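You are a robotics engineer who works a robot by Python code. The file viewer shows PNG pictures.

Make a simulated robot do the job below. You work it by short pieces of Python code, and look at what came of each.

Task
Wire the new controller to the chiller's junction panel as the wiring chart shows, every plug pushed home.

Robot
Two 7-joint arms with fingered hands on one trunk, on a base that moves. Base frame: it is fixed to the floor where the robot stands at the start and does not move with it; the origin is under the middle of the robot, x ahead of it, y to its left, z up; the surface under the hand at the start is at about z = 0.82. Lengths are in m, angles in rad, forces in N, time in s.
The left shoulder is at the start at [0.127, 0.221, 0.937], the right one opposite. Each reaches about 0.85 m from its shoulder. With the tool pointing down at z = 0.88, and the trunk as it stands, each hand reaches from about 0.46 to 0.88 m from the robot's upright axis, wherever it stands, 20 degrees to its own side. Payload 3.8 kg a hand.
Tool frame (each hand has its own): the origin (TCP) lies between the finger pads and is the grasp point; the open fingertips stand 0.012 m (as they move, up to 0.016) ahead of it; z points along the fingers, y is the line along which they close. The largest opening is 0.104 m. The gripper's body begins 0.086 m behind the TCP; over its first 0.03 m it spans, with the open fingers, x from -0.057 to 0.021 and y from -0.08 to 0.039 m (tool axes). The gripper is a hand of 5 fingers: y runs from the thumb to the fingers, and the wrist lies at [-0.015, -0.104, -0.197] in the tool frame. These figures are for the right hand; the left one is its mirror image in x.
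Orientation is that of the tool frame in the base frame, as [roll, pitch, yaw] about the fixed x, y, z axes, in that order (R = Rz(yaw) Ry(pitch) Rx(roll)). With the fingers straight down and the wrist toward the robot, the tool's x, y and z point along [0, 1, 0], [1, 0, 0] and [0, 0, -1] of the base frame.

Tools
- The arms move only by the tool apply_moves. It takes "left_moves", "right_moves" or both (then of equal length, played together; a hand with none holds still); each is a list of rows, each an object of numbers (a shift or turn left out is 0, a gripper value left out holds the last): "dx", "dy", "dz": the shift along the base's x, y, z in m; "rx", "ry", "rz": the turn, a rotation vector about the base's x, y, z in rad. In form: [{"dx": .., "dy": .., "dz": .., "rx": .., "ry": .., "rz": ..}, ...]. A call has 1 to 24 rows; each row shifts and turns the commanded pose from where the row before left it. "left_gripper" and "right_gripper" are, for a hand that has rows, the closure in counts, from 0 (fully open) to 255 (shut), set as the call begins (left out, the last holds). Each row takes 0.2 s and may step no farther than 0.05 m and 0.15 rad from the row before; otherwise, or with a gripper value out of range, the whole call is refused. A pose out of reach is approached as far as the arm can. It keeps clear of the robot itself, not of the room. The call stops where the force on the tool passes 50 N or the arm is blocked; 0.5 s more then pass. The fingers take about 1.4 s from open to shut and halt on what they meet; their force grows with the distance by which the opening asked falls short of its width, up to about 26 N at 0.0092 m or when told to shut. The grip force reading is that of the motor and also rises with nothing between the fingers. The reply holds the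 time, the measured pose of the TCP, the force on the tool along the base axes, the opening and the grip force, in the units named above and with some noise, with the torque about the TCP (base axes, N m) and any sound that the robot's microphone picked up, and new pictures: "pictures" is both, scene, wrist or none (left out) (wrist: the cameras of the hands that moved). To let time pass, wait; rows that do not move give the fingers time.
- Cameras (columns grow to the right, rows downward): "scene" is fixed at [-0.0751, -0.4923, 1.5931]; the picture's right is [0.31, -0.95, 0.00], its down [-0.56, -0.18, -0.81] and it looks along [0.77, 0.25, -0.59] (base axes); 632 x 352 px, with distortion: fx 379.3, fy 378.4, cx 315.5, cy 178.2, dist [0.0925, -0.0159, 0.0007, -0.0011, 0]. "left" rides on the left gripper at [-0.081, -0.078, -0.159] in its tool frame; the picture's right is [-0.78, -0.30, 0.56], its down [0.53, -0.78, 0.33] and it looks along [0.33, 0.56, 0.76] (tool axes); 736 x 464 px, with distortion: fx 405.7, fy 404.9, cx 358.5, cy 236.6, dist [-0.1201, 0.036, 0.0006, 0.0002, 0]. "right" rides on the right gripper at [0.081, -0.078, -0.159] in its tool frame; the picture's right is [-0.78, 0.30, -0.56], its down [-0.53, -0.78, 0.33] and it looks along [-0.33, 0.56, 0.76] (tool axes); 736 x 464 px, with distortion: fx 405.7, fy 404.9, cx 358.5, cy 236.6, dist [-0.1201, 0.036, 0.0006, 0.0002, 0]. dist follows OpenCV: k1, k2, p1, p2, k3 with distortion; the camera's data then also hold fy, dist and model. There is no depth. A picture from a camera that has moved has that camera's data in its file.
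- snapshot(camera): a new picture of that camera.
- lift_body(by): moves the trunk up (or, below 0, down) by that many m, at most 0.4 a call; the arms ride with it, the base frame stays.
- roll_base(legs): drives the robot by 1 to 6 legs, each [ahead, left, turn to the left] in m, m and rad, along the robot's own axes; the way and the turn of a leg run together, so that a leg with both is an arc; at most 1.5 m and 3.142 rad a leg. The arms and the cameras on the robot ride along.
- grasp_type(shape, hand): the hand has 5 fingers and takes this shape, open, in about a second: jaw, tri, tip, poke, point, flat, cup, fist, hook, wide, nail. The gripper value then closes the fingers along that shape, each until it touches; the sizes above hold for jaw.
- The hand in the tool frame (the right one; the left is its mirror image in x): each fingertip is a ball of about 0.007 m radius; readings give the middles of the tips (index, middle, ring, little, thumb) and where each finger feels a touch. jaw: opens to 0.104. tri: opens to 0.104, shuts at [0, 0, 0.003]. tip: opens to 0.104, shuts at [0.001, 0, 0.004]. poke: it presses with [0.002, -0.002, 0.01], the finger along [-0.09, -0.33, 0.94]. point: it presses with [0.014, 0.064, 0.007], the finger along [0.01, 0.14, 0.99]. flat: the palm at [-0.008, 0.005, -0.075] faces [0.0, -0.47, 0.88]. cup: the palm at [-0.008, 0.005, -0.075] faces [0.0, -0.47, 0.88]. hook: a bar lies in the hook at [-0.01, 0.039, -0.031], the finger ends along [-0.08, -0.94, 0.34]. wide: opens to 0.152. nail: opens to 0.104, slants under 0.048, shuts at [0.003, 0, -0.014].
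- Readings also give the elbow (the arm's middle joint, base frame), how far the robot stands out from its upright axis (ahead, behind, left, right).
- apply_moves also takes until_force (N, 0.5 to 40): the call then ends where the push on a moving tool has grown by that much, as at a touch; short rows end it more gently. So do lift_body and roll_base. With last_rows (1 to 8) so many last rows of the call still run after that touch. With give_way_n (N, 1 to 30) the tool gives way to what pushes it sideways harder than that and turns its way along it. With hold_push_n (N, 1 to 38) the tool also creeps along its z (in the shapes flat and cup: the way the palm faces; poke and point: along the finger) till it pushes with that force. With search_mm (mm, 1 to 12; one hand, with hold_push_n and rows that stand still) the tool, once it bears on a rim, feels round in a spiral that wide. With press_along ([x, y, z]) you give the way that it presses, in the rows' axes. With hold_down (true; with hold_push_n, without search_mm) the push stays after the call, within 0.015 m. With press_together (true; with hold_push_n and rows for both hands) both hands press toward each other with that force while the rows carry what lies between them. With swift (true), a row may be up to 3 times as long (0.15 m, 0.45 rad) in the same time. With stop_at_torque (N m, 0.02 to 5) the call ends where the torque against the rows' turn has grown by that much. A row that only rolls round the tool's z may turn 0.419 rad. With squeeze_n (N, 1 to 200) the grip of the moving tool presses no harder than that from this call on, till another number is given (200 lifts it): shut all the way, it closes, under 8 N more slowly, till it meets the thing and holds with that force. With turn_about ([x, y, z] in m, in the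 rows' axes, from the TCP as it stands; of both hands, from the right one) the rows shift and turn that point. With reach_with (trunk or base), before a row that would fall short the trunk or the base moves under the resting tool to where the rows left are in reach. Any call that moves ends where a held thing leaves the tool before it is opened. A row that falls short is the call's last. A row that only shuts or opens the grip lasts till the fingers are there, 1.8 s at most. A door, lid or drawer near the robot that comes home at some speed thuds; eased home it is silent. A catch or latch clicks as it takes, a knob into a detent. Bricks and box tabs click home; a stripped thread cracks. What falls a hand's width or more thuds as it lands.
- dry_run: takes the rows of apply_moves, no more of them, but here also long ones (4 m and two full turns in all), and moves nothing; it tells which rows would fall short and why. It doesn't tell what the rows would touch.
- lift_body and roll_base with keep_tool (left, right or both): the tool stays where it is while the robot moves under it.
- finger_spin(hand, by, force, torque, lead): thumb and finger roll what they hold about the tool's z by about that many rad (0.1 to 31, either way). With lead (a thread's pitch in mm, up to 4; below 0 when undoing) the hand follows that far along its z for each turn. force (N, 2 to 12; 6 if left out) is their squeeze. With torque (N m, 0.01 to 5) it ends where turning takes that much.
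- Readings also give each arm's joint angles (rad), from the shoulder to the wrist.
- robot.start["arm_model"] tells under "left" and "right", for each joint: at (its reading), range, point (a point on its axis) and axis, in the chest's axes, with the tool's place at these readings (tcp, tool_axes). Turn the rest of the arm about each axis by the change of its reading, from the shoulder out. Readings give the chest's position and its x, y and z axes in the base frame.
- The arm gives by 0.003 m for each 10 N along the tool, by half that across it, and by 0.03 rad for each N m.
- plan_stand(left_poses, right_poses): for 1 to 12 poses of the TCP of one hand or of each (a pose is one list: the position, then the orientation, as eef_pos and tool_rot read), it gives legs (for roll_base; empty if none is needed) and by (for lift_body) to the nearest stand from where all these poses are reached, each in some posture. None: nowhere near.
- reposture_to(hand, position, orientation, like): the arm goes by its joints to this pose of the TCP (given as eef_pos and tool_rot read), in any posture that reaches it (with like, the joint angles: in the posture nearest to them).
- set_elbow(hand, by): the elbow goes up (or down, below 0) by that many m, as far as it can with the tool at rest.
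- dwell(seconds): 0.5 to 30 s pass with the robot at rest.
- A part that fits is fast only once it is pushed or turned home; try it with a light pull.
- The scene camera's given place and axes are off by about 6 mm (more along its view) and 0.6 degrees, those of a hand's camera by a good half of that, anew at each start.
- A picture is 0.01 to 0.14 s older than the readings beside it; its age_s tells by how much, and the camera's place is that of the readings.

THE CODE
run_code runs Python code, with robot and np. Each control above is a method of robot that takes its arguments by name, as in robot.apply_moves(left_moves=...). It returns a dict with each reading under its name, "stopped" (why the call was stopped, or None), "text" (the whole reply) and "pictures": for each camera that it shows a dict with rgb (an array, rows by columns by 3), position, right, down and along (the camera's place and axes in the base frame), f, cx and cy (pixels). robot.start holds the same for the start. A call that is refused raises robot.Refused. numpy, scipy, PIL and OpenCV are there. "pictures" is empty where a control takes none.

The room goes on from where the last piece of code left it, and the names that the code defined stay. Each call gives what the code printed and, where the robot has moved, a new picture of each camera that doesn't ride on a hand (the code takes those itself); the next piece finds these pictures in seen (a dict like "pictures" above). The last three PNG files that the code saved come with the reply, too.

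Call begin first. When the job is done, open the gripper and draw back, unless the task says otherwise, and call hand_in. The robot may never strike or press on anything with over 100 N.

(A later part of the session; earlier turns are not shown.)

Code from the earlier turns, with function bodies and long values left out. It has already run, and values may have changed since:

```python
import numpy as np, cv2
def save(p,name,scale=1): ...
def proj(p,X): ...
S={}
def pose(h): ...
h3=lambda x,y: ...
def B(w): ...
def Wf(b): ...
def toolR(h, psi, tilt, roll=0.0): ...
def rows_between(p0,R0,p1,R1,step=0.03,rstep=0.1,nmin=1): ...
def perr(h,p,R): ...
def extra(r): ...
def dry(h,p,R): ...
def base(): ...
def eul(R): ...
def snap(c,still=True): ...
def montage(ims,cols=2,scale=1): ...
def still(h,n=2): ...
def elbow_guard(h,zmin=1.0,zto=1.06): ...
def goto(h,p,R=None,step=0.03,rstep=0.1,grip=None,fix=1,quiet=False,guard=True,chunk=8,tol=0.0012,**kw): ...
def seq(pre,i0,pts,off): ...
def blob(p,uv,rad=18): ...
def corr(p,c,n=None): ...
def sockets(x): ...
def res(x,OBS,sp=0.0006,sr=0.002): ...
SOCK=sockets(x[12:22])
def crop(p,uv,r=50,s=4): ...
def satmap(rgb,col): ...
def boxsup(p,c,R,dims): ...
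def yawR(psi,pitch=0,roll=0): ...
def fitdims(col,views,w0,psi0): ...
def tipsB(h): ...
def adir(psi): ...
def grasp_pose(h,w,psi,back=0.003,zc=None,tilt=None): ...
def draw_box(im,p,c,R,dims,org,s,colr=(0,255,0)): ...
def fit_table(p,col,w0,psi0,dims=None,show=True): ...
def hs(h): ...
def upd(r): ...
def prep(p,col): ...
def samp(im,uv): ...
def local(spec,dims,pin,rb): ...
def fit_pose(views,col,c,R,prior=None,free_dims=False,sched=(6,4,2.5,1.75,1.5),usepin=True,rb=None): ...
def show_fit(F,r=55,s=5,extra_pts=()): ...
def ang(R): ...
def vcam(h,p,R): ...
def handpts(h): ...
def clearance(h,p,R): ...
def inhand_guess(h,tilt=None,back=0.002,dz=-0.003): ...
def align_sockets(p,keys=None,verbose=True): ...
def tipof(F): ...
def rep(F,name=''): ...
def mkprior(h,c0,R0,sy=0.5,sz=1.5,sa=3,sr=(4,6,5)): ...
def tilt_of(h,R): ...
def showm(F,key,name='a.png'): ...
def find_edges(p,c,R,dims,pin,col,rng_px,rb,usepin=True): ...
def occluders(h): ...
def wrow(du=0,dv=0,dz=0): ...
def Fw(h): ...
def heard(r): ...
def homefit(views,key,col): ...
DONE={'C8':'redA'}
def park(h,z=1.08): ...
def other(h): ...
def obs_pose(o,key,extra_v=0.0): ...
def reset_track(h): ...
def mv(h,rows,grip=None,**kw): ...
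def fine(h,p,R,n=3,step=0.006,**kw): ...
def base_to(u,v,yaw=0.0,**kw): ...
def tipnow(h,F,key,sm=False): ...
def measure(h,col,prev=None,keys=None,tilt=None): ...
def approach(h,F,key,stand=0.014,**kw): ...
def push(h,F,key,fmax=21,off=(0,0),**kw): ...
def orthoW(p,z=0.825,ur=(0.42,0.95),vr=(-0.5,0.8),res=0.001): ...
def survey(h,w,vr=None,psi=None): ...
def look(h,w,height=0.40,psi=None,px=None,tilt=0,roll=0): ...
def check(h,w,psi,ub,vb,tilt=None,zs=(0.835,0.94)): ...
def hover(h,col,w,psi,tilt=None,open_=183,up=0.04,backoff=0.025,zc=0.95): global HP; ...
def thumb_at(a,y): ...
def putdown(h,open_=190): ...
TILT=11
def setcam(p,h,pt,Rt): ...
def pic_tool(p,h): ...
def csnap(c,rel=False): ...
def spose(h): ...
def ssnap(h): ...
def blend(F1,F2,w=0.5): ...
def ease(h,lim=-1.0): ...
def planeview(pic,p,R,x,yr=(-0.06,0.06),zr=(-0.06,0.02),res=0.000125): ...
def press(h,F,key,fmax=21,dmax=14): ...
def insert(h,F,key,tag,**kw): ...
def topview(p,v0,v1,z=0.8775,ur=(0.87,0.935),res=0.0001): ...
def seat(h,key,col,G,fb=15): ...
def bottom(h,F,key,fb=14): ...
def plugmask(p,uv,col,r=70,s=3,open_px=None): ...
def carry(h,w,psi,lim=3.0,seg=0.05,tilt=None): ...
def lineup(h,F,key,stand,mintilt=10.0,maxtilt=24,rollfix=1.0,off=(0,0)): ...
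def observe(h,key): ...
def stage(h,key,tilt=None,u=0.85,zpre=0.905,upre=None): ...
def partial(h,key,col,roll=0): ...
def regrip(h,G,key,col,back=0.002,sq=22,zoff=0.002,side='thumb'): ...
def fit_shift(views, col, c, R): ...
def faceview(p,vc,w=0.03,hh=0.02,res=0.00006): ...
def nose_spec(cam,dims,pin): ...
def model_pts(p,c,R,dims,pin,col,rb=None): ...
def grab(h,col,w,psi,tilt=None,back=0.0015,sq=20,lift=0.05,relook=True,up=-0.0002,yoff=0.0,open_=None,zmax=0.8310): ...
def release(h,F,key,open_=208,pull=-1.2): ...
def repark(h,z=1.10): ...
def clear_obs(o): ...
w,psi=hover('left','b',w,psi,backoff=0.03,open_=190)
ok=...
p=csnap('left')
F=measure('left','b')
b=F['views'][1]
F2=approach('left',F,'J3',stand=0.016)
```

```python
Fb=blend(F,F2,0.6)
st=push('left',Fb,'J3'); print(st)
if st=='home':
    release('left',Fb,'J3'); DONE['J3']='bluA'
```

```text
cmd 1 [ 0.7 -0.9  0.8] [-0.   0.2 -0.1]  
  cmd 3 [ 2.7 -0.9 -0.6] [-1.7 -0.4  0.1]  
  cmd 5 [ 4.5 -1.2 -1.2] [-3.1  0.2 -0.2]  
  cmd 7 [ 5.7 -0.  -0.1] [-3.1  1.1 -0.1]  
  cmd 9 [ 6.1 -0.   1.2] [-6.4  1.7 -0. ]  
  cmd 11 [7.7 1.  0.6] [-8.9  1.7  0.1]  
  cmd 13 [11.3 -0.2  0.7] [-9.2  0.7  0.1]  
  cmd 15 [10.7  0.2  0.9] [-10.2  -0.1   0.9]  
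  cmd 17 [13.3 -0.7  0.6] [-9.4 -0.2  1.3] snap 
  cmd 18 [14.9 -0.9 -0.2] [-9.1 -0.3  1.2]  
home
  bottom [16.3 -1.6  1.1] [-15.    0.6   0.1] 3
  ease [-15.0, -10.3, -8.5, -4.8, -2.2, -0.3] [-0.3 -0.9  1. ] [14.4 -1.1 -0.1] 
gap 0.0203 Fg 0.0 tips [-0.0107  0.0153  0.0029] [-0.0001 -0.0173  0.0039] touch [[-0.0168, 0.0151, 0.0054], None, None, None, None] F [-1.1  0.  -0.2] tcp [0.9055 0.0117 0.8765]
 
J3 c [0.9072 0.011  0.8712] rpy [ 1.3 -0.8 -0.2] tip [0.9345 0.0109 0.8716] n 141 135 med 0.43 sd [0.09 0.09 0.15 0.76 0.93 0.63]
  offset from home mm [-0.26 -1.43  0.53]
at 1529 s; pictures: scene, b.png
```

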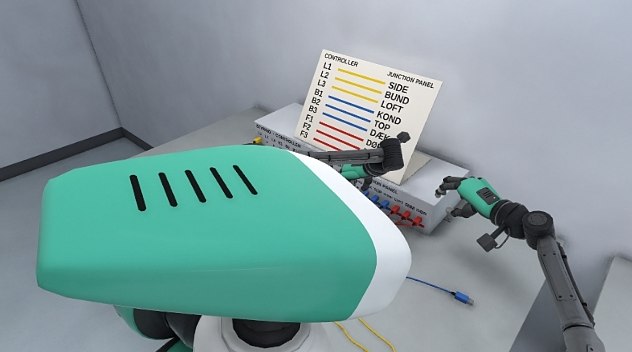

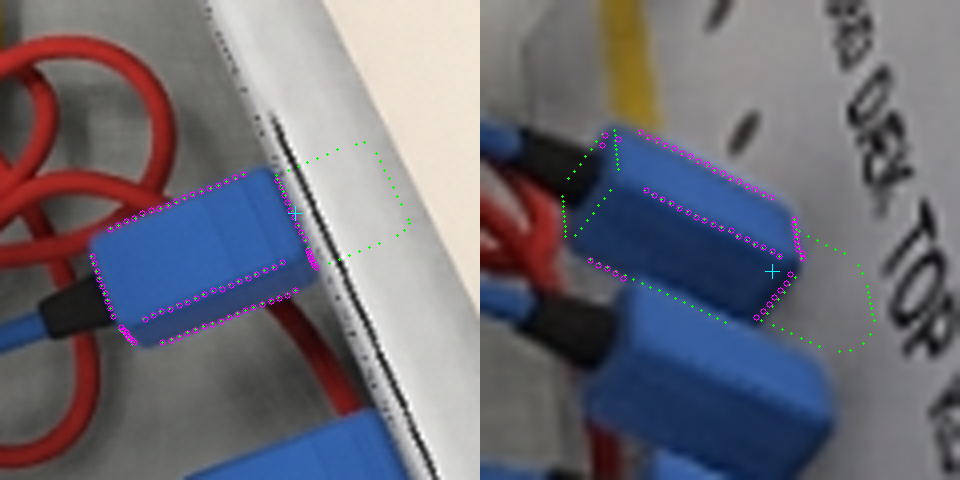

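```python
clear_obs('right')
goto('left',B([0.80,0.01,0.97]),quiet=True,fix=0); park('left')
base_to(0.08,-0.30)
p=look('left',(0.68,0.0),0.42,psi=-90,roll=12)
save(orthoW(p,ur=(0.45,0.95),vr=(-0.5,0.45),res=0.001),'b.png'); save(p['rgb'],'a.png')
```

```text
right reparked [ 0.665  -0.6186  1.0997] [ 1.99  1.55 -1.29  2.1   1.52 -1.47  0.54] None 
base [ 0.079 -0.3   -0.022] None []
at 1541 s; pictures: scene, b.png, a.png
```

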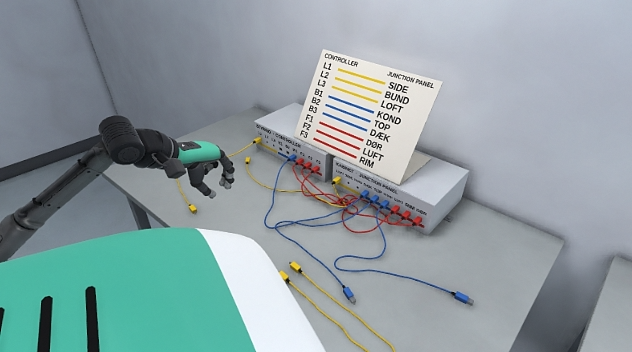

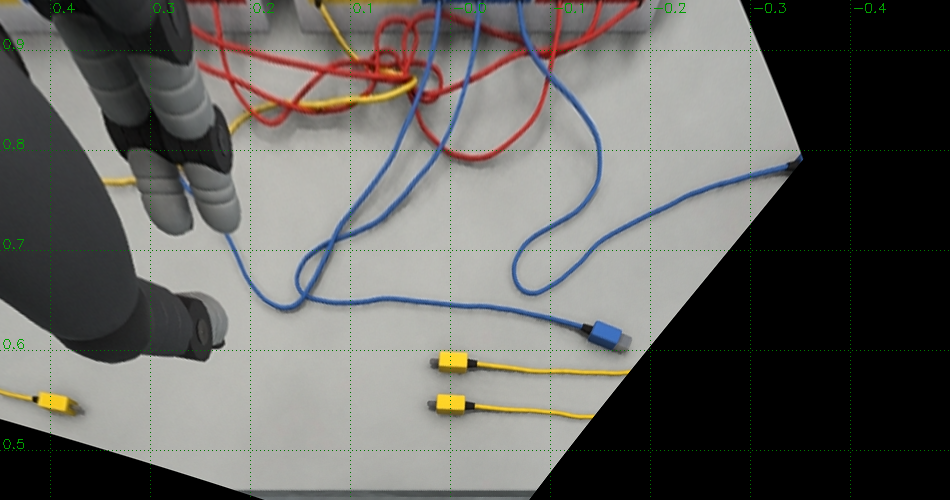

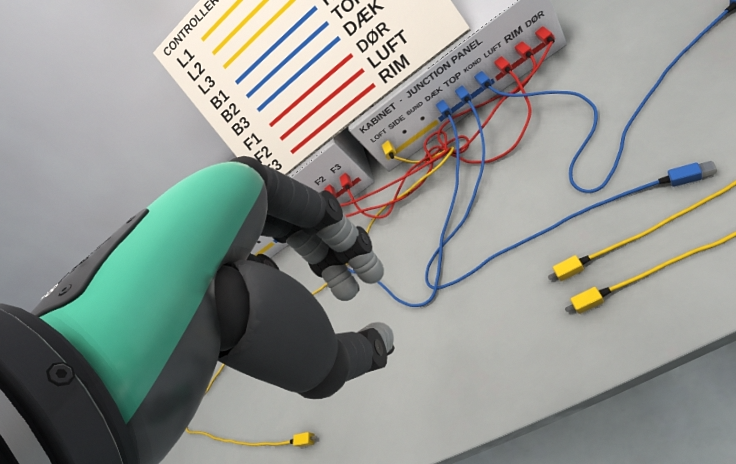

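```python
w,psi,im=fit_table(p,'b',(0.615,-0.155),-110)
base_to(0.12,-0.36)
w,psi=hover('left','b',w,psi,backoff=0.03,open_=190); print(np.round(S['left_joint angles'],2))
save(HP['rgb'],'b.png')
```

```text
plug b [ 0.6136 -0.1534  0.8273] psi -110.9 rms 0.42
base [ 0.12  -0.365 -0.022] None []
left at [ 0.6266 -0.1241  0.8727] err mm [-1.3  1.3 -0.1] rot [-0.    -0.    -0.002] F [-0.1, 0.4, -0.8] q [ 1.86  1.37 -1.9   2.01  1.46 -0.71  0.39] elb [0.28 0.14 1.13] []
plug b [ 0.6138 -0.1525  0.8273] psi -112.5 rms 0.51
[ 1.86  1.37 -1.9   2.01  1.46 -0.71  0.39]
at 1546 s; pictures: scene, a.png, b.png
```

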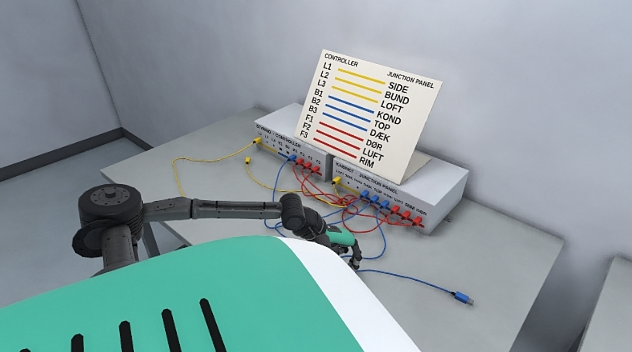

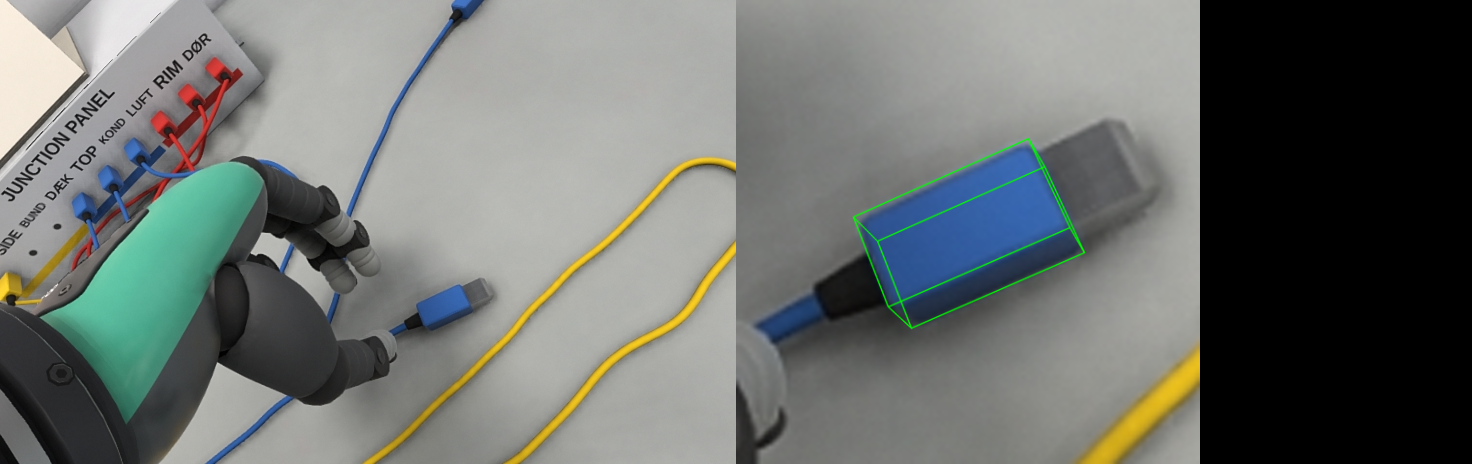

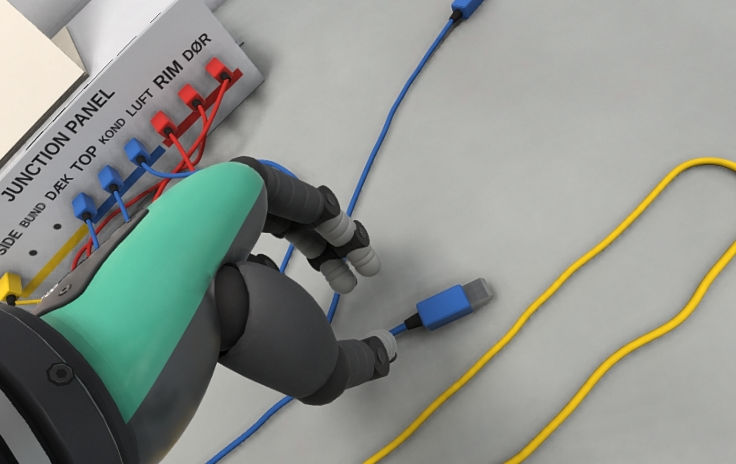

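```python
ok=grab('left','b',w,psi,open_=196,back=0.0025,lift=0.04,sq=22); print(ok)
if ok: ok=carry('left',(0.60,-0.29,0.90),-108)
if ok: ok=carry('left',(0.62,-0.25,1.02),-100)
p=csnap('left'); save(p['rgb'],'b.png')
```

```text
relook [-0.4 -0.2 -0. ] psi -112.0 50 34
touchdown True tips z [0.8305 0.8273 0.8297] [None, [0.0133, 0.0162, 0.0111], None, None, None]
 
gap 0.0106 Fg 22.1 tips [-0.0076  0.0111  0.0041] [-0.0004 -0.0127  0.0022] touch [[-0.0078, 0.0067, 0.0042], [0.0087, 0.0059, 0.0031], None, None, [0.0006, -0.0093, 0.0015]] F [-0.6  0.   0.2] tcp [ 0.6134 -0.1508  0.8716]
True
carried to [ 0.6031 -0.2888  0.9023] pull [0.5, 0.4, 0.1] gap 0.0088 err 4.0
carried to [ 0.6197 -0.2498  1.0197] pull [0.2, 0.3, 0.3] gap 0.0086 err 0.5
at 1564 s; pictures: scene, a.png, b.png
```

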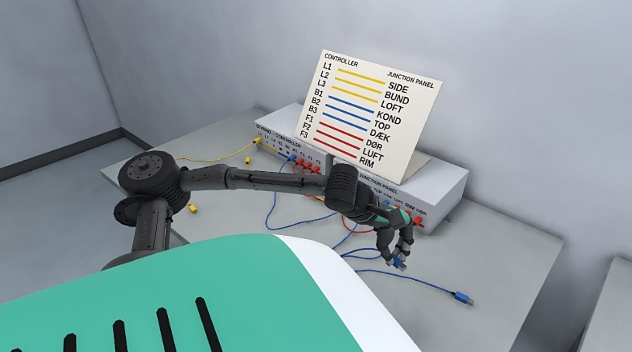

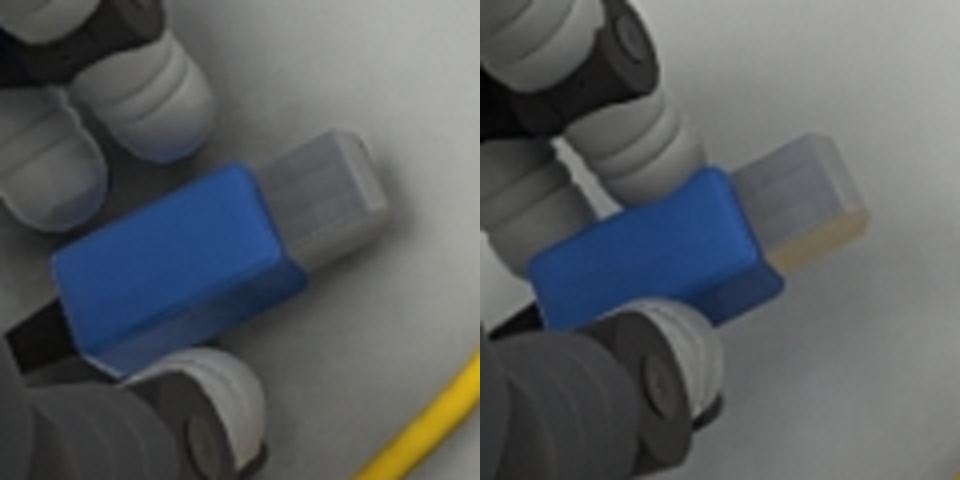

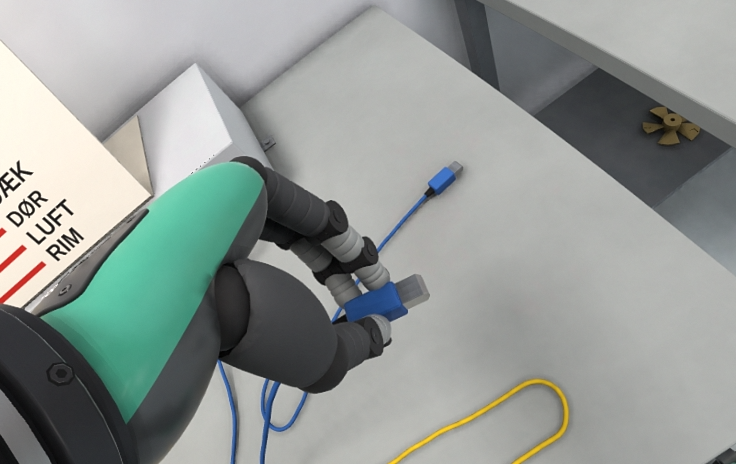

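```python
ok=carry('left',(0.64,-0.10,1.13),-90)
if ok: ok=carry('left',(0.64,0.03,1.14),-75)
if ok:
    base_to(0.14,-0.13,keep_tool='left')
    ok=carry('left',(0.66,0.22,1.10),-45)
if ok:
    base_to(0.20,0.08,keep_tool='left')
    ok=carry('left',(0.73,0.34,1.00),-10)
if ok:
    base_to(0.225,0.085,keep_tool='left')
    ok=carry('left',(0.80,0.356,0.935),0)
p=csnap('left'); save(p['rgb'],'b.png')
```

```text
carried to [ 0.6397 -0.1009  1.1297] pull [0.6, 0.3, 0.4, 0.4] gap 0.0093 err 1.0
carried to [0.6403 0.0305 1.141 ] pull [0.2, 0.5, 0.3] gap 0.0087 err 1.2
base [ 0.139 -0.128 -0.014] None []
carried to [0.6611 0.2215 1.1003] pull [0.2, 0.3, 0.5, 0.6] gap 0.0094 err 1.8
base [ 0.201  0.081 -0.014] None []
carried to [0.7294 0.3393 0.9994] pull [0.6, 0.4, 0.7, 0.4] gap 0.0089 err 1.1
base [ 0.224  0.084 -0.018] None []
carried to [0.8001 0.3551 0.936 ] pull [0.8, 0.2] gap 0.0091 err 1.3
at 1602 s; pictures: scene, b.png
```

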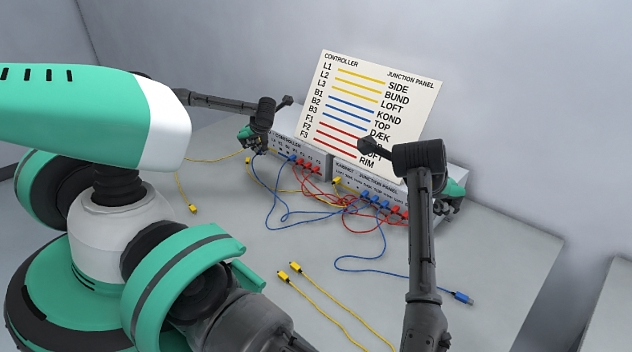

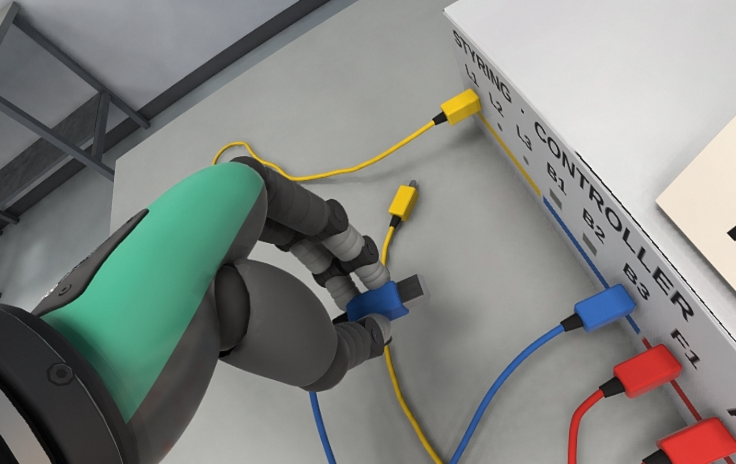

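```python
stage('left','C4')
F=measure('left','b'); showm(F,'C4')
e=ang(F['R']); print(e)
if F['inl']>50 and max(abs(np.array(e)))<9:
    F,st=insert('left',F,'C4','bluB')
```

```text
gap 0.0093 Fg 15.2 tips [-0.0089  0.0104  0.0044] [ 0.0009 -0.0127  0.0013] touch [[-0.0081, 0.0065, 0.0039], [0.0085, 0.0075, 0.0049], None, None, [0.0006, -0.0085, 0.0029]] F [ 0.4 -0.2  0. ] tcp [0.8482 0.357  0.8776]
  q [ 1.84  0.61 -1.92  1.37  1.14 -1.66  2.43] elbow [0.5404 0.4442 1.1498]
align ['C1', 'C2', 'C3', 'C4'] before [ 0.58 -0.41] shift [0.16 0.21 0.42] [ 0.3 -0.5 -0.3] rms 0.33
 c [0.8517 0.3544 0.8717] rpy [-2.9 -1.8 -5. ] tip [0.8789 0.3521 0.8726] n 108 83 med 0.43 sd [0.13 0.14 0.27 1.73 1.06 0.74]
  in tool [-1.4 -1.3  6.2] tilt 10.7 nres 6
[-2.9 -1.8 -5. ]
align ['C2', 'C3', 'C4'] before [ 0.73 -0.44] shift [0.22 0.13 0.45] [ 0.4 -0.6 -0.3] rms 0.37
 c [0.8756 0.3565 0.8708] rpy [ 0.8 -2.  -0.1] tip [0.9029 0.3564 0.8718] n 84 65 med 0.69 sd [0.13 0.16 0.24 1.81 0.84 0.7 ]
  in tool [-2.5 -1.7  5.7] tilt 10.4 nres 11
  tip-socket mm [-18.2   0.2   0.9]
  tip change in tool [-1.1 -0.2 -0.7]
  cmd 1 [ 1.6 -0.9  1.3] [-0.4 -0.6  0. ]  
  cmd 3 [ 2.8  0.1 -1.7] [-1.2 -0.6  0.1]  
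  cmd 5 [4.7 0.2 0.4] [-2.8 -0.3  0.7]  
  cmd 7 [ 6.9  1.5 -1.5] [-2.9 -0.3  0.2]  
  cmd 9 [ 8.1  0.6 -0.2] [-5.   0.3  0.7]  
  cmd 11 [ 9.4 -0.2 -0.5] [-7.3 -0.6  0.8]  
  cmd 13 [10.3  0.4  0.1] [-8.5 -1.3  0.6]  
  cmd 15 [12.   0.7  0.9] [-10.6  -0.7   0.8]  
  cmd 17 [14.1 -0.4  0.7] [-9.4 -1.1  1. ]  
  cmd 19 [15.  -0.2  0.7] [-10.2  -1.    2.1] snap 
  cmd 20 [15.4 -0.1  0.9] [-13.9  -1.    0.9]  
home
  bottom [18.4  0.7  0.2] [-18.8  -1.1   0.2] 4
  ease [-18.8, -10.4, -8.1, -5.5, -2.0, 1.9] [1.9 0.  1. ] [17.4  0.9  1.4] 
gap 0.0175 Fg 0.1 tips [-0.0082  0.0171  0.0042] [-0.0001 -0.0175  0.003 ] touch None F [ 0.3  0.  -0. ] tcp [0.9078 0.3577 0.8753]
 
C4 c [0.9077 0.356  0.8706] rpy [ 1.2 -1.1  0. ] tip [0.935  0.356  0.8711] n 133 123 med 0.49 sd [0.1  0.09 0.14 0.75 1.01 0.72]
  offset from home mm [ 0.5  -0.2  -0.24]
at 1647 s; pictures: scene, a.png, b.png
```

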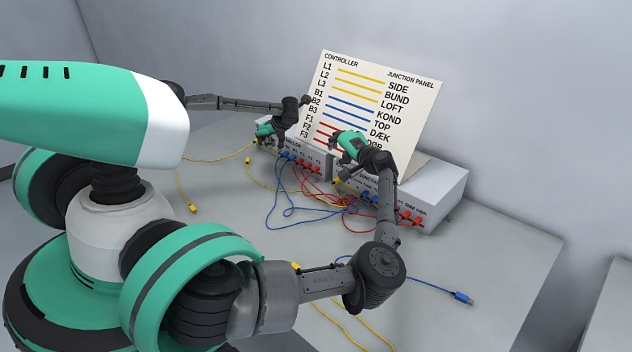

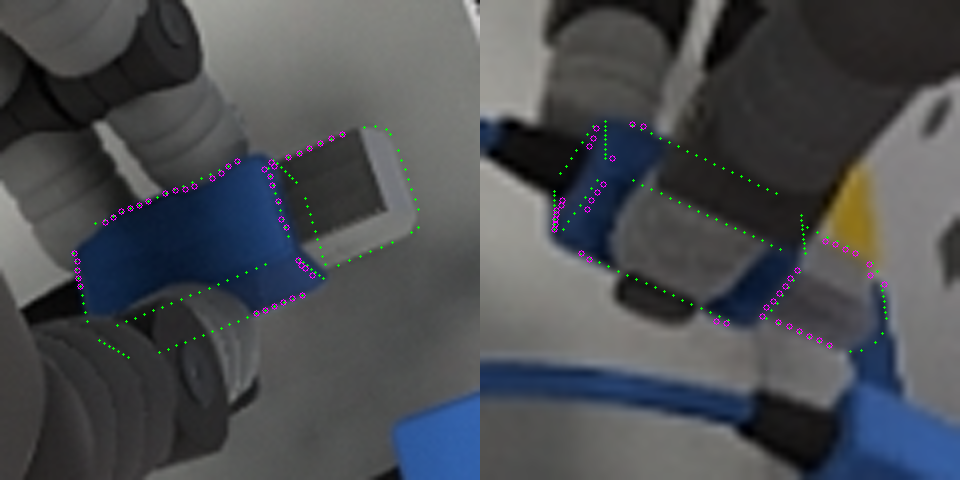

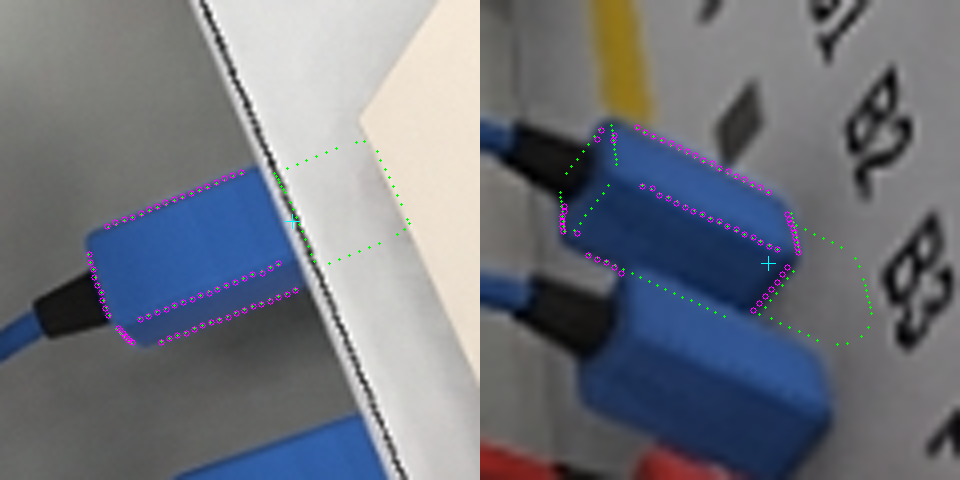

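```python
clear_obs('right')
goto('left',B([0.80,0.356,0.97]),quiet=True,fix=0); park('left')
base_to(0.19,-0.36)
p=look('left',(0.77,-0.28),0.34,psi=-85,px=(500,280))
save(orthoW(p,ur=(0.5,0.95),vr=(-0.5,0.2),res=0.0008),'b.png')
w,psi,im=fit_table(p,'b',(0.792,-0.388),-80)
w,psi=hover('left','b',w,psi,backoff=0.03,open_=190); print(np.round(S['left_joint angles'],2))
```

```text
right reparked [ 0.6653 -0.2764  1.1005] [ 1.96  1.56 -1.27  2.1   1.52 -1.47  0.53] None 
left at [0.6414 0.4632 1.0837] err mm [ 2.8  0.6 -3.7] rot [-0.    -0.001  0.002] F [0.2, 0.6, 0.6] q [ 2.42  1.73 -1.7   2.18  1.51 -1.51  0.46] elb [0.28 0.6  1.11] []
base [ 0.192 -0.357 -0.02 ] None []
plug b [ 0.7846 -0.3573  0.8273] psi -82.4 rms 0.39
left at [ 0.7798 -0.3235  0.8727] err mm [ 0.5 -1.4 -0.1] rot [0.006 0.004 0.003] F [0.1, -0.2, -0.1] q [ 1.87  0.58 -1.92  1.74  0.96 -1.01  1.64] elb [ 0.51 -0.01  1.16] []
plug b [ 0.784  -0.3569  0.8273] psi -82.7 rms 0.41
[ 1.88  0.58 -1.92  1.74  0.96 -1.01  1.64]
at 1664 s; pictures: scene, b.png, a.png
```

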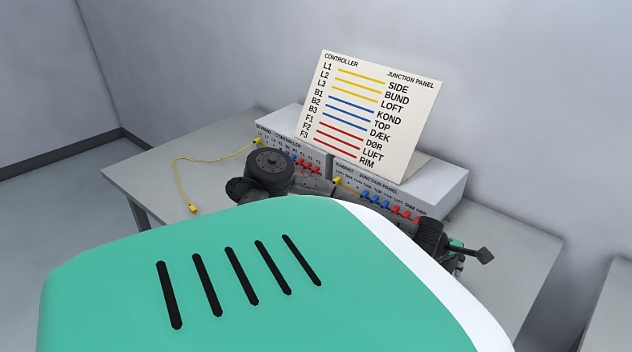

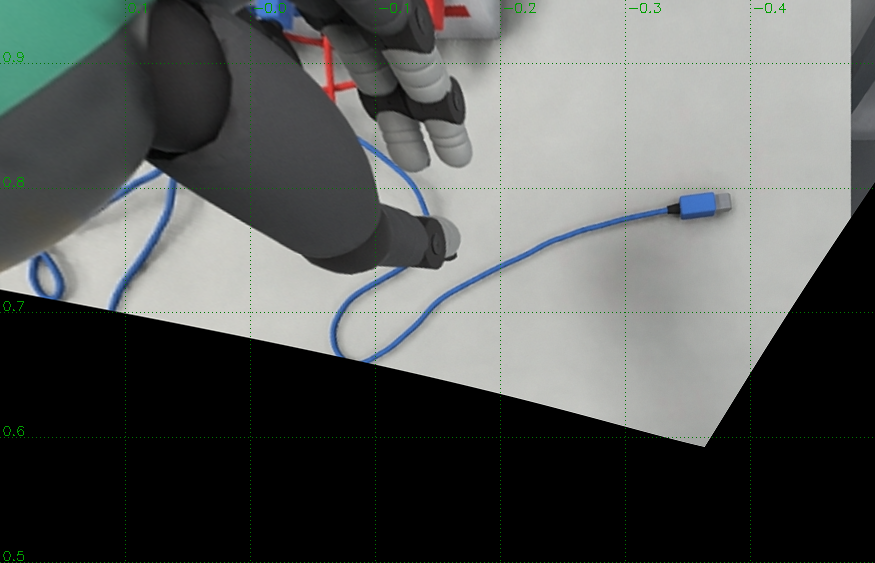

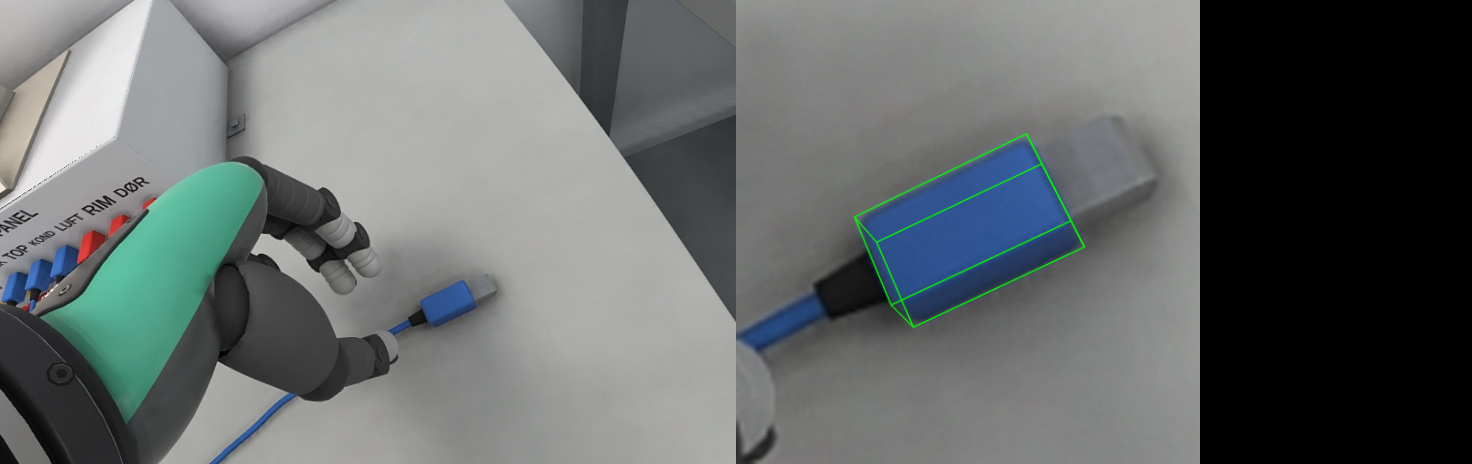

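```python
ok=grab('left','b',w,psi,open_=192,back=0.0025,lift=0.06,sq=22); print(ok)
if ok: ok=carry('left',(0.72,-0.27,1.08),-85)
if ok: ok=carry('left',(0.68,-0.10,1.16),-80)
if ok: ok=carry('left',(0.66,0.03,1.16),-70)
if ok:
    base_to(0.16,-0.13,keep_tool='left')
    ok=carry('left',(0.67,0.22,1.11),-45)
if ok:
    base_to(0.21,0.10,keep_tool='left')
    ok=carry('left',(0.74,0.37,1.00),-10)
if ok:
    base_to(0.225,0.12,keep_tool='left')
    ok=carry('left',(0.80,0.392,0.935),0)
p=csnap('left'); save(p['rgb'],'b.png'); hs('left')
```

```text
relook [0.8 0.1 0. ] psi -82.4 55 42
touchdown True tips z [0.8303 0.8276 0.8301] [None, [0.0119, 0.0183, 0.012], None, None, None]
 
gap 0.0104 Fg 21.9 tips [-0.0091  0.012   0.0039] [ 0.0006 -0.0117  0.0025] touch [[-0.009, 0.0085, 0.0039], [0.0076, 0.0086, 0.0034], None, None, [0.0004, -0.0071, 0.0018]] F [ 0.   0.1 -0. ] tcp [ 0.7845 -0.354   0.8959]
True
carried to [ 0.7177 -0.2711  1.0773] pull [0.3, 0.3, 0.2, 0.1, 0.5] gap 0.0104 err 3.7
carried to [ 0.681  -0.0993  1.1605] pull [0.2, 0.3, 0.3, 0.5] gap 0.0092 err 1.3
carried to [0.6605 0.0293 1.1608] pull [0.3, 0.6, 0.3] gap 0.0093 err 1.2
base [ 0.16  -0.133 -0.028] None []
carried to [0.6722 0.2197 1.1094] pull [0.4, 0.5, 0.2, 0.2] gap 0.0093 err 2.3
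base [ 0.21   0.096 -0.019] None []
carried to [0.7413 0.3689 0.9998] pull [0.5, 0.2, 0.4, 0.6] gap 0.0094 err 1.7
base [ 0.227  0.119 -0.024] None []
carried to [0.8002 0.3892 0.9337] pull [0.4, 0.4] gap 0.0094 err 3.1
gap 0.0094 Fg 22.0 tips [-0.0085  0.0111  0.0041] [ 0.0003 -0.0123  0.0038] touch [[-0.0091, 0.0066, 0.0031], [0.0105, 0.007, 0.0041], None, None, [-0.0001, -0.0077, 0.0025]] F [-0.1  0.2 -0.4] tcp [0.8002 0.3892 0.9337]
at 1719 s; pictures: scene, a.png, b.png
```

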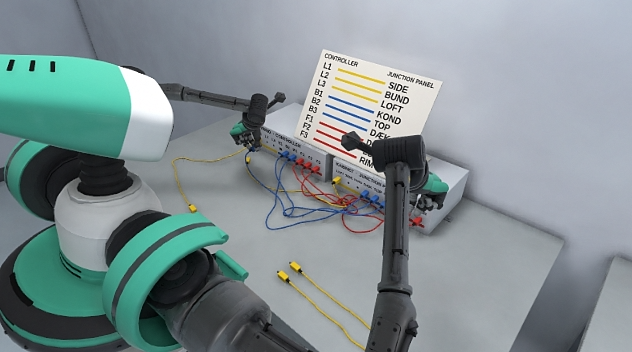

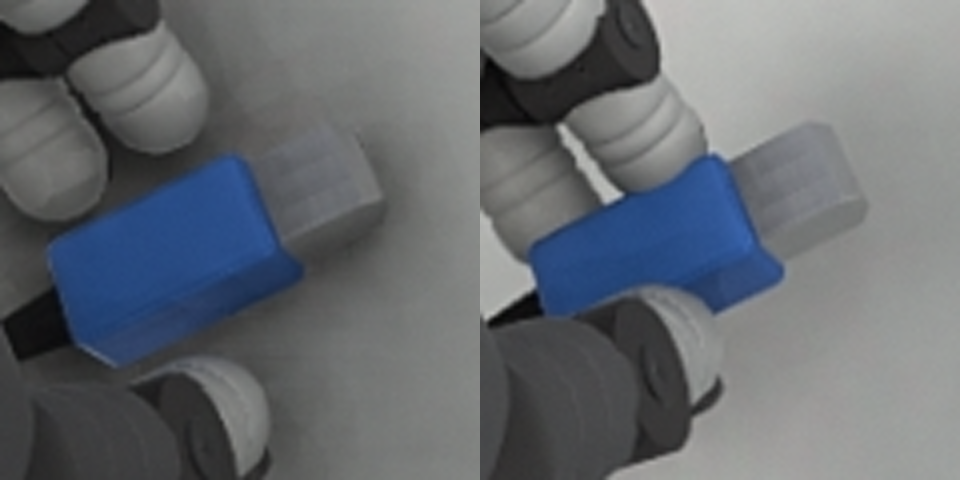

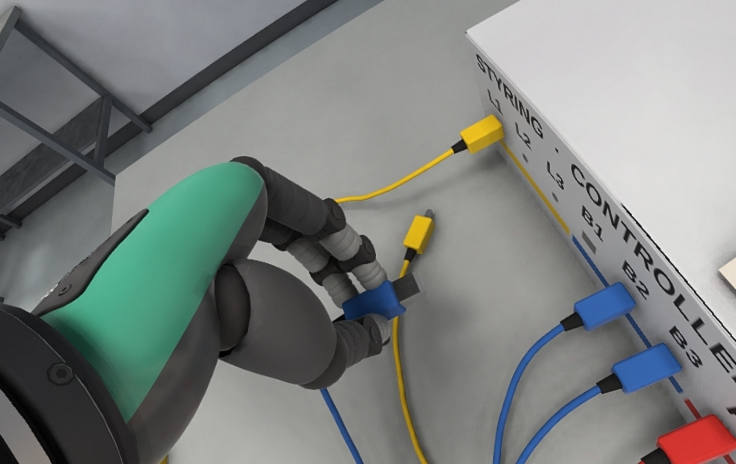

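```python
stage('left','C3')
F=measure('left','b'); showm(F,'C3')
e=ang(F['R']); print(e)
if F['inl']>50 and max(abs(np.array(e)))<9:
    F,st=insert('left',F,'C3','bluC')
```

```text
gap 0.0091 Fg 21.8 tips [-0.0089  0.0115  0.0041] [-0.0001 -0.0121  0.0033] touch [[-0.0086, 0.0067, 0.0029], [0.0084, 0.0062, 0.0027], None, None, [0.0003, -0.0082, 0.0033]] F [-0.1  0.2  0.7] tcp [0.8491 0.3921 0.8752]
  q [ 1.86  0.61 -1.96  1.37  1.17 -1.63  2.44] elbow [0.5447 0.481  1.1543]
align ['C1', 'C2', 'C3'] before [0.22 0.17] shift [0.16 0.01 0.01] [-0.2 -0.  -0.3] rms 0.29
 c [0.8518 0.3914 0.87  ] rpy [-0.8 -1.3 -0.4] tip [0.8791 0.3912 0.8706] n 95 84 med 0.48 sd [0.12 0.14 0.26 1.49 0.97 0.7 ]
  in tool [-1.5 -0.9  6.2] tilt 10.9 nres 6
[-0.8 -1.3 -0.4]
align ['C1', 'C2', 'C3'] before [0.14 0.02] shift [0.09 0.05 0.06] [-0.1 -0.1 -0.1] rms 0.27
 c [0.8762 0.3906 0.872 ] rpy [-0.8  1.1  2.2] tip [0.9034 0.3917 0.8715] n 87 73 med 0.56 sd [0.13 0.13 0.21 1.86 0.65 0.59]
  in tool [-1.2 -1.4  5.1] tilt 10.2 nres 11
  tip-socket mm [-17.6  -0.5   0.6]
  tip change in tool [ 0.5  0.7 -0.3]
  cmd 1 [0.2 0.  0.6] [-0.5 -0.8  0.3]  
  cmd 3 [ 2.3  0.3 -0.7] [-1.8 -0.7 -0.4]  
  cmd 5 [4.3 0.9 0.8] [-3.4 -1.1 -0.4]  
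  cmd 7 [4.8 0.7 0.6] [-4.2 -0.5 -0.3]  
  cmd 9 [6.5 0.1 1.2] [-4.7 -0.2 -0.5]  
  cmd 11 [8.1 0.1 0.2] [-6.  -0.6 -0.4]  
  cmd 13 [9.5 1.1 0.4] [-8.2 -0.8  0.2]  
  cmd 15 [9.6 1.4 0.8] [-10.7  -0.1   1.4]  
  cmd 17 [11.9 -0.5  0.5] [-13.2  -1.1   1.3]  
  cmd 19 [15.3 -0.1  0.2] [-9.3 -1.8  1. ] snap 
  cmd 20 [15.6 -0.2  0.3] [-11.7  -1.7   0.4]  
home
  bottom [15.8  1.   0.7] [-16.8  -1.9   0.1] 3
  ease [-16.8, -14.0, -6.9, -2.6, -2.4, -0.1] [-0.1 -1.9  0.3] [14.  -0.4  0.5] 
gap 0.0201 Fg 0.1 tips [-0.0082  0.0169  0.0036] [-0.0002 -0.0183  0.0025] touch None F [0.1 0.2 0.2] tcp [0.904  0.3941 0.8757]
 
C3 c [0.9074 0.3927 0.8705] rpy [ 0.7 -1.8 -0.2] tip [0.9346 0.3926 0.8713] n 147 137 med 0.56 sd [0.09 0.09 0.14 0.74 0.89 0.66]
  offset from home mm [ 0.11  0.54 -0.4 ]
at 1759 s; pictures: scene, a.png, b.png
```

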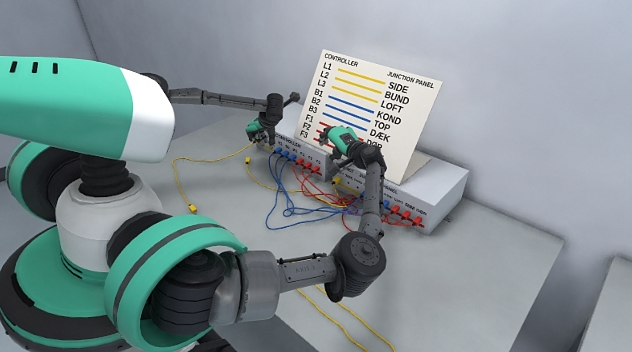

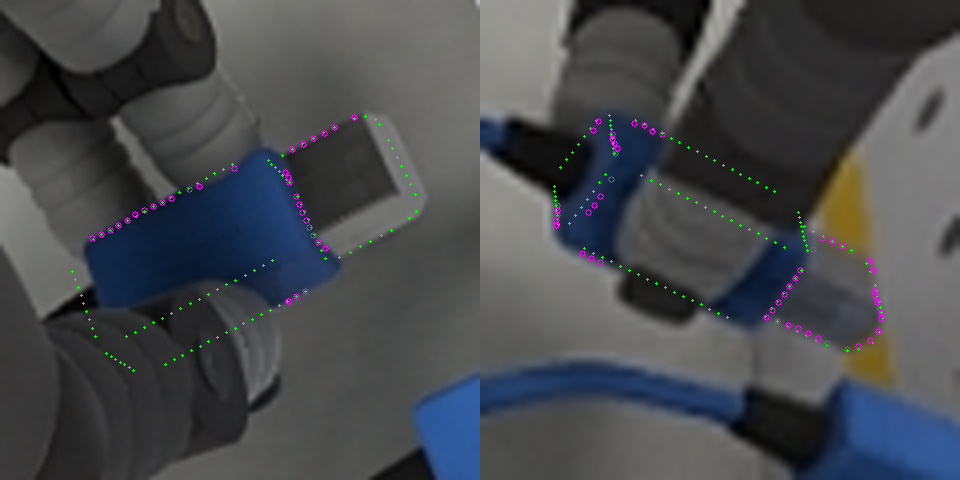

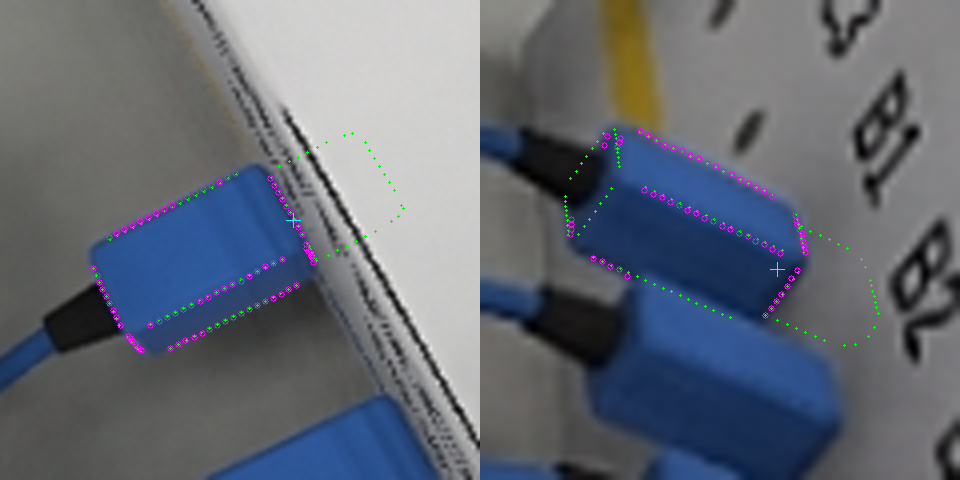

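```python
clear_obs('right')
goto('left',B([0.80,0.40,0.97]),quiet=True,fix=0)
p=look('left',(0.80,0.38),0.30,psi=-50,px=(480,230))
save(orthoW(p,ur=(0.55,0.95),vr=(0.05,0.7),res=0.0007),'b.png'); save(p['rgb'],'a.png')
wY2,psY2,im=fit_table(p,'y',(0.832,0.476),42)
print(robot.start['arm_model']['left'].keys() if isinstance(robot.start['arm_model']['left'],dict) else robot.start['arm_model']['left'])
print(S.get('stands_out'), [k for k in S.keys() if 'left' not in k and 'right' not in k])
```

```text
right reparked [ 0.6662 -0.2426  1.1002] [ 1.98  1.54 -1.32  2.08  1.5  -1.44  0.53] None 
left at [0.7052 0.3673 0.963 ] err mm [0.9 2.7 3. ] rot [-0.006  0.002  0.005] F [-0.6, 0.2, 0.3] q [ 2.13  1.12 -1.92  2.21  1.09 -1.63  1.78] elb [0.44 0.59 1.18] []
plug y [0.8324 0.4762 0.8277] psi 43.3 rms 0.86
dict_keys(['at', 'range', 'point', 'axis', 'slides', 'tcp', 'tool_axes'])
None ['stopped', 'clock', 'robot x, y, heading', 'stands out', 'chest position', 'chest axes', 'heard']
at 1766 s; pictures: scene, b.png, a.png
```

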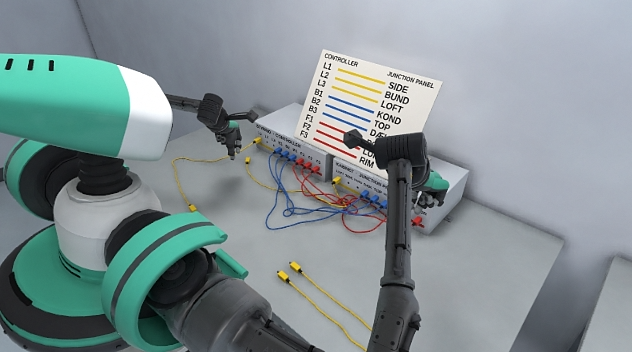

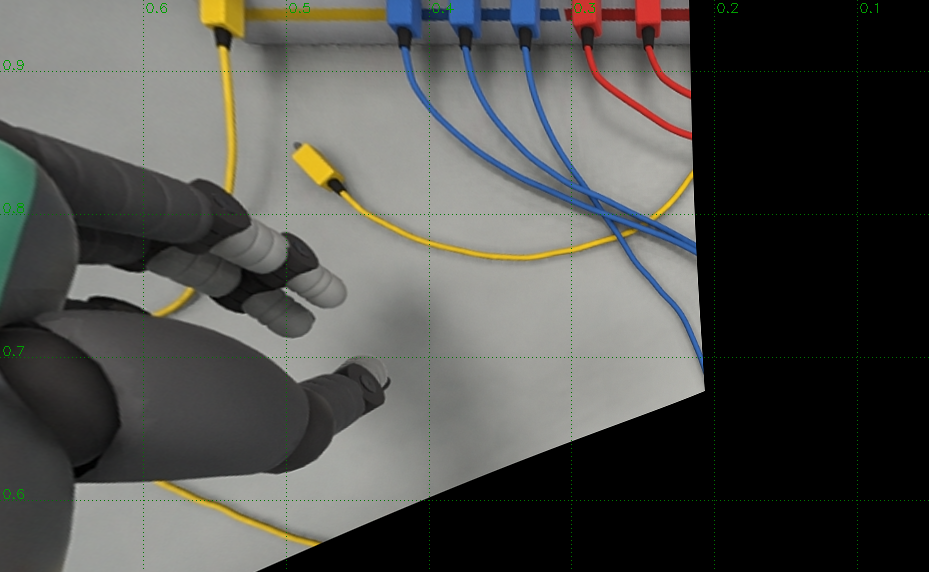

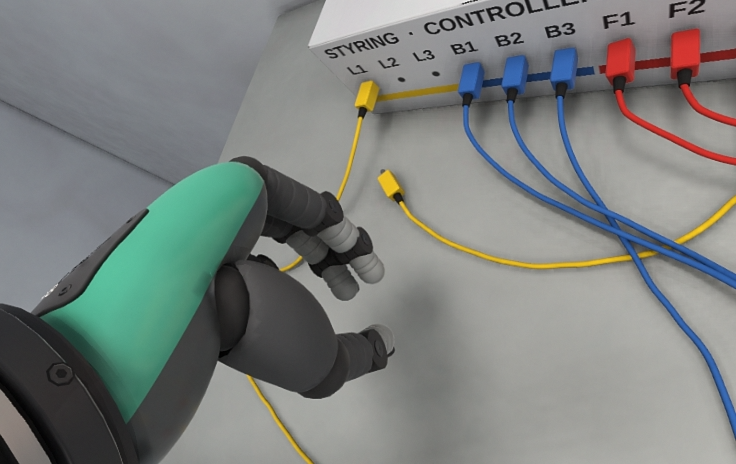

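```python
print(np.round(robot.start['arm_model']['left']['range'],2))
goto('left',B([0.76,0.42,0.98]),toolR('left',-10,TILT),quiet=True,fix=0)
base_to(0.225,0.0,keep_tool='left')
pg,Rg=grasp_pose('left',wY2,43,back=0.0025)
p0,R0=pose('left')
rows=rows_between(p0,R0,pg+[0,0,0.11],Rg,0.05,0.15)+[dict(dz=-0.036)]*3
r=robot.dry_run(left_moves=[{k:float(v) for k,v in x.items()} for x in rows]); print(r['text'][:1200]); print(np.round(S['left_joint angles'],2))
```

```text
[[-1.15  2.97]
 [-0.4   2.57]
 [-2.57  2.57]
 [ 0.03  2.51]
 [-2.86  2.86]
 [-2.01  2.01]
 [-3.    3.  ]]
base [ 0.219  0.003 -0.019] None []
every row is in reach
left fingertips at the last pose, as now bent (base frame): [[0.951, 0.137, 0.833], [0.934, 0.131, 0.83], [0.917, 0.099, 0.885], [0.906, 0.094, 0.889], [0.955, 0.101, 0.832]]
[ 2.13  1.25 -1.93  1.84  1.04 -1.67  2.02]
at 1771 s; pictures: scene
```

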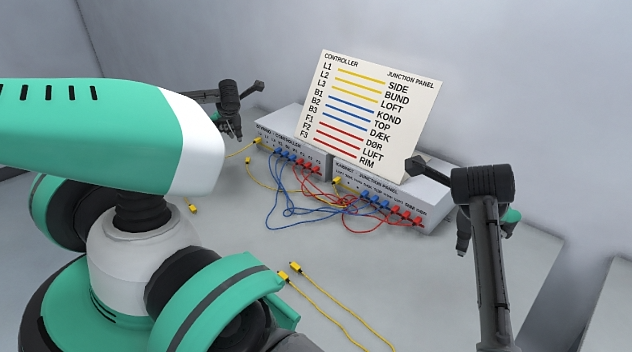

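```python
w,psi=hover('left','y',wY2,43,backoff=0.03,open_=196,up=0.05); print(np.round(S['left_joint angles'],2),Wf(S['left_elbow']))
```

```text
left at [0.8087 0.4549 0.882 ] err mm [-0.1 -0.9  0.6] rot [-0.     0.007  0.008] F [-0.2, 0.6, -0.8] q [ 1.79  0.74 -1.89  1.    1.27 -1.82  2.62] elb [0.52 0.39 1.14] []
plug y [0.8324 0.4751 0.8277] psi 43.6 rms 0.44
[ 1.79  0.75 -1.89  1.    1.27 -1.82  2.62] [0.5191 0.3919 1.1371]
at 1775 s; pictures: scene, a.png
```

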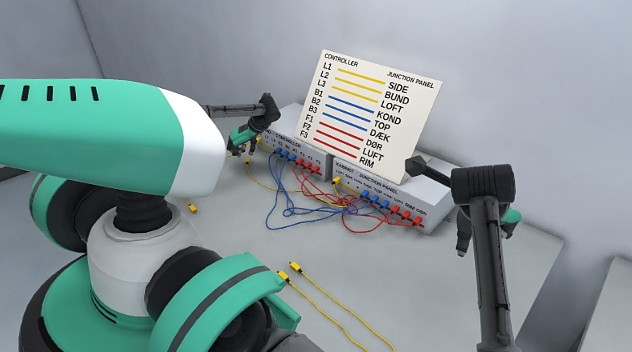

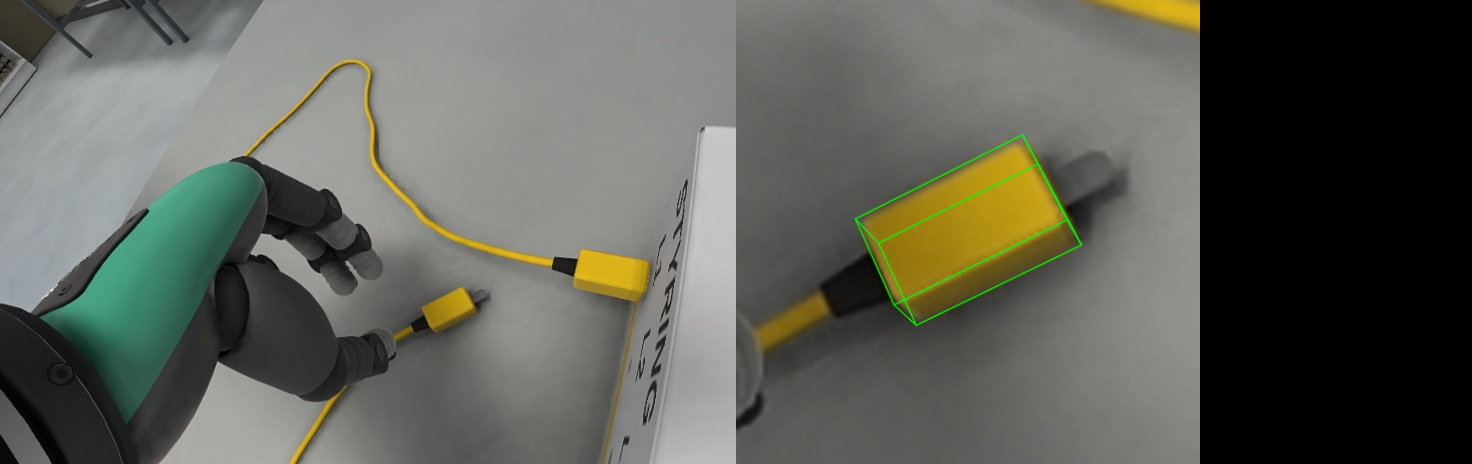

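```python
ok=grab('left','y',w,psi,open_=197,back=0.0025,lift=0.05,sq=22); print(ok)
if ok: ok=carry('left',(0.81,0.435,0.90),0)
if ok:
    base_to(0.225,0.155,keep_tool='left'); hs('left')
```

```text
relook [ 1.2 -0.5 -0.1] psi 44.1 60 42
touchdown True tips z [0.8325 0.8289 0.8307] [None, [0.0123, 0.0156, 0.0118], None, None, None]
 
gap 0.0102 Fg 22.1 tips [-0.0085  0.0111  0.004 ] [-0.0002 -0.0128  0.002 ] touch [[-0.0091, 0.0075, 0.0032], [0.0082, 0.0069, 0.0033], None, None, [0.0002, -0.008, 0.0021]] F [-0.1 -0.4  0.2] tcp [0.8307 0.472  0.8855]
True
carried to [0.8099 0.4361 0.8972] pull [0.4, 0.2] gap 0.0103 err 3.0
base [ 0.224  0.155 -0.018] None []
gap 0.0105 Fg 21.8 tips [-0.0085  0.0111  0.004 ] [-0.0002 -0.0128  0.002 ] touch [[-0.0086, 0.008, 0.0027], [0.0081, 0.0072, 0.0021], None, None, [-0.0004, -0.0073, 0.0026]] F [0.3 0.4 0. ] tcp [0.8097 0.4359 0.8972]
at 1790 s; pictures: scene, a.png
```

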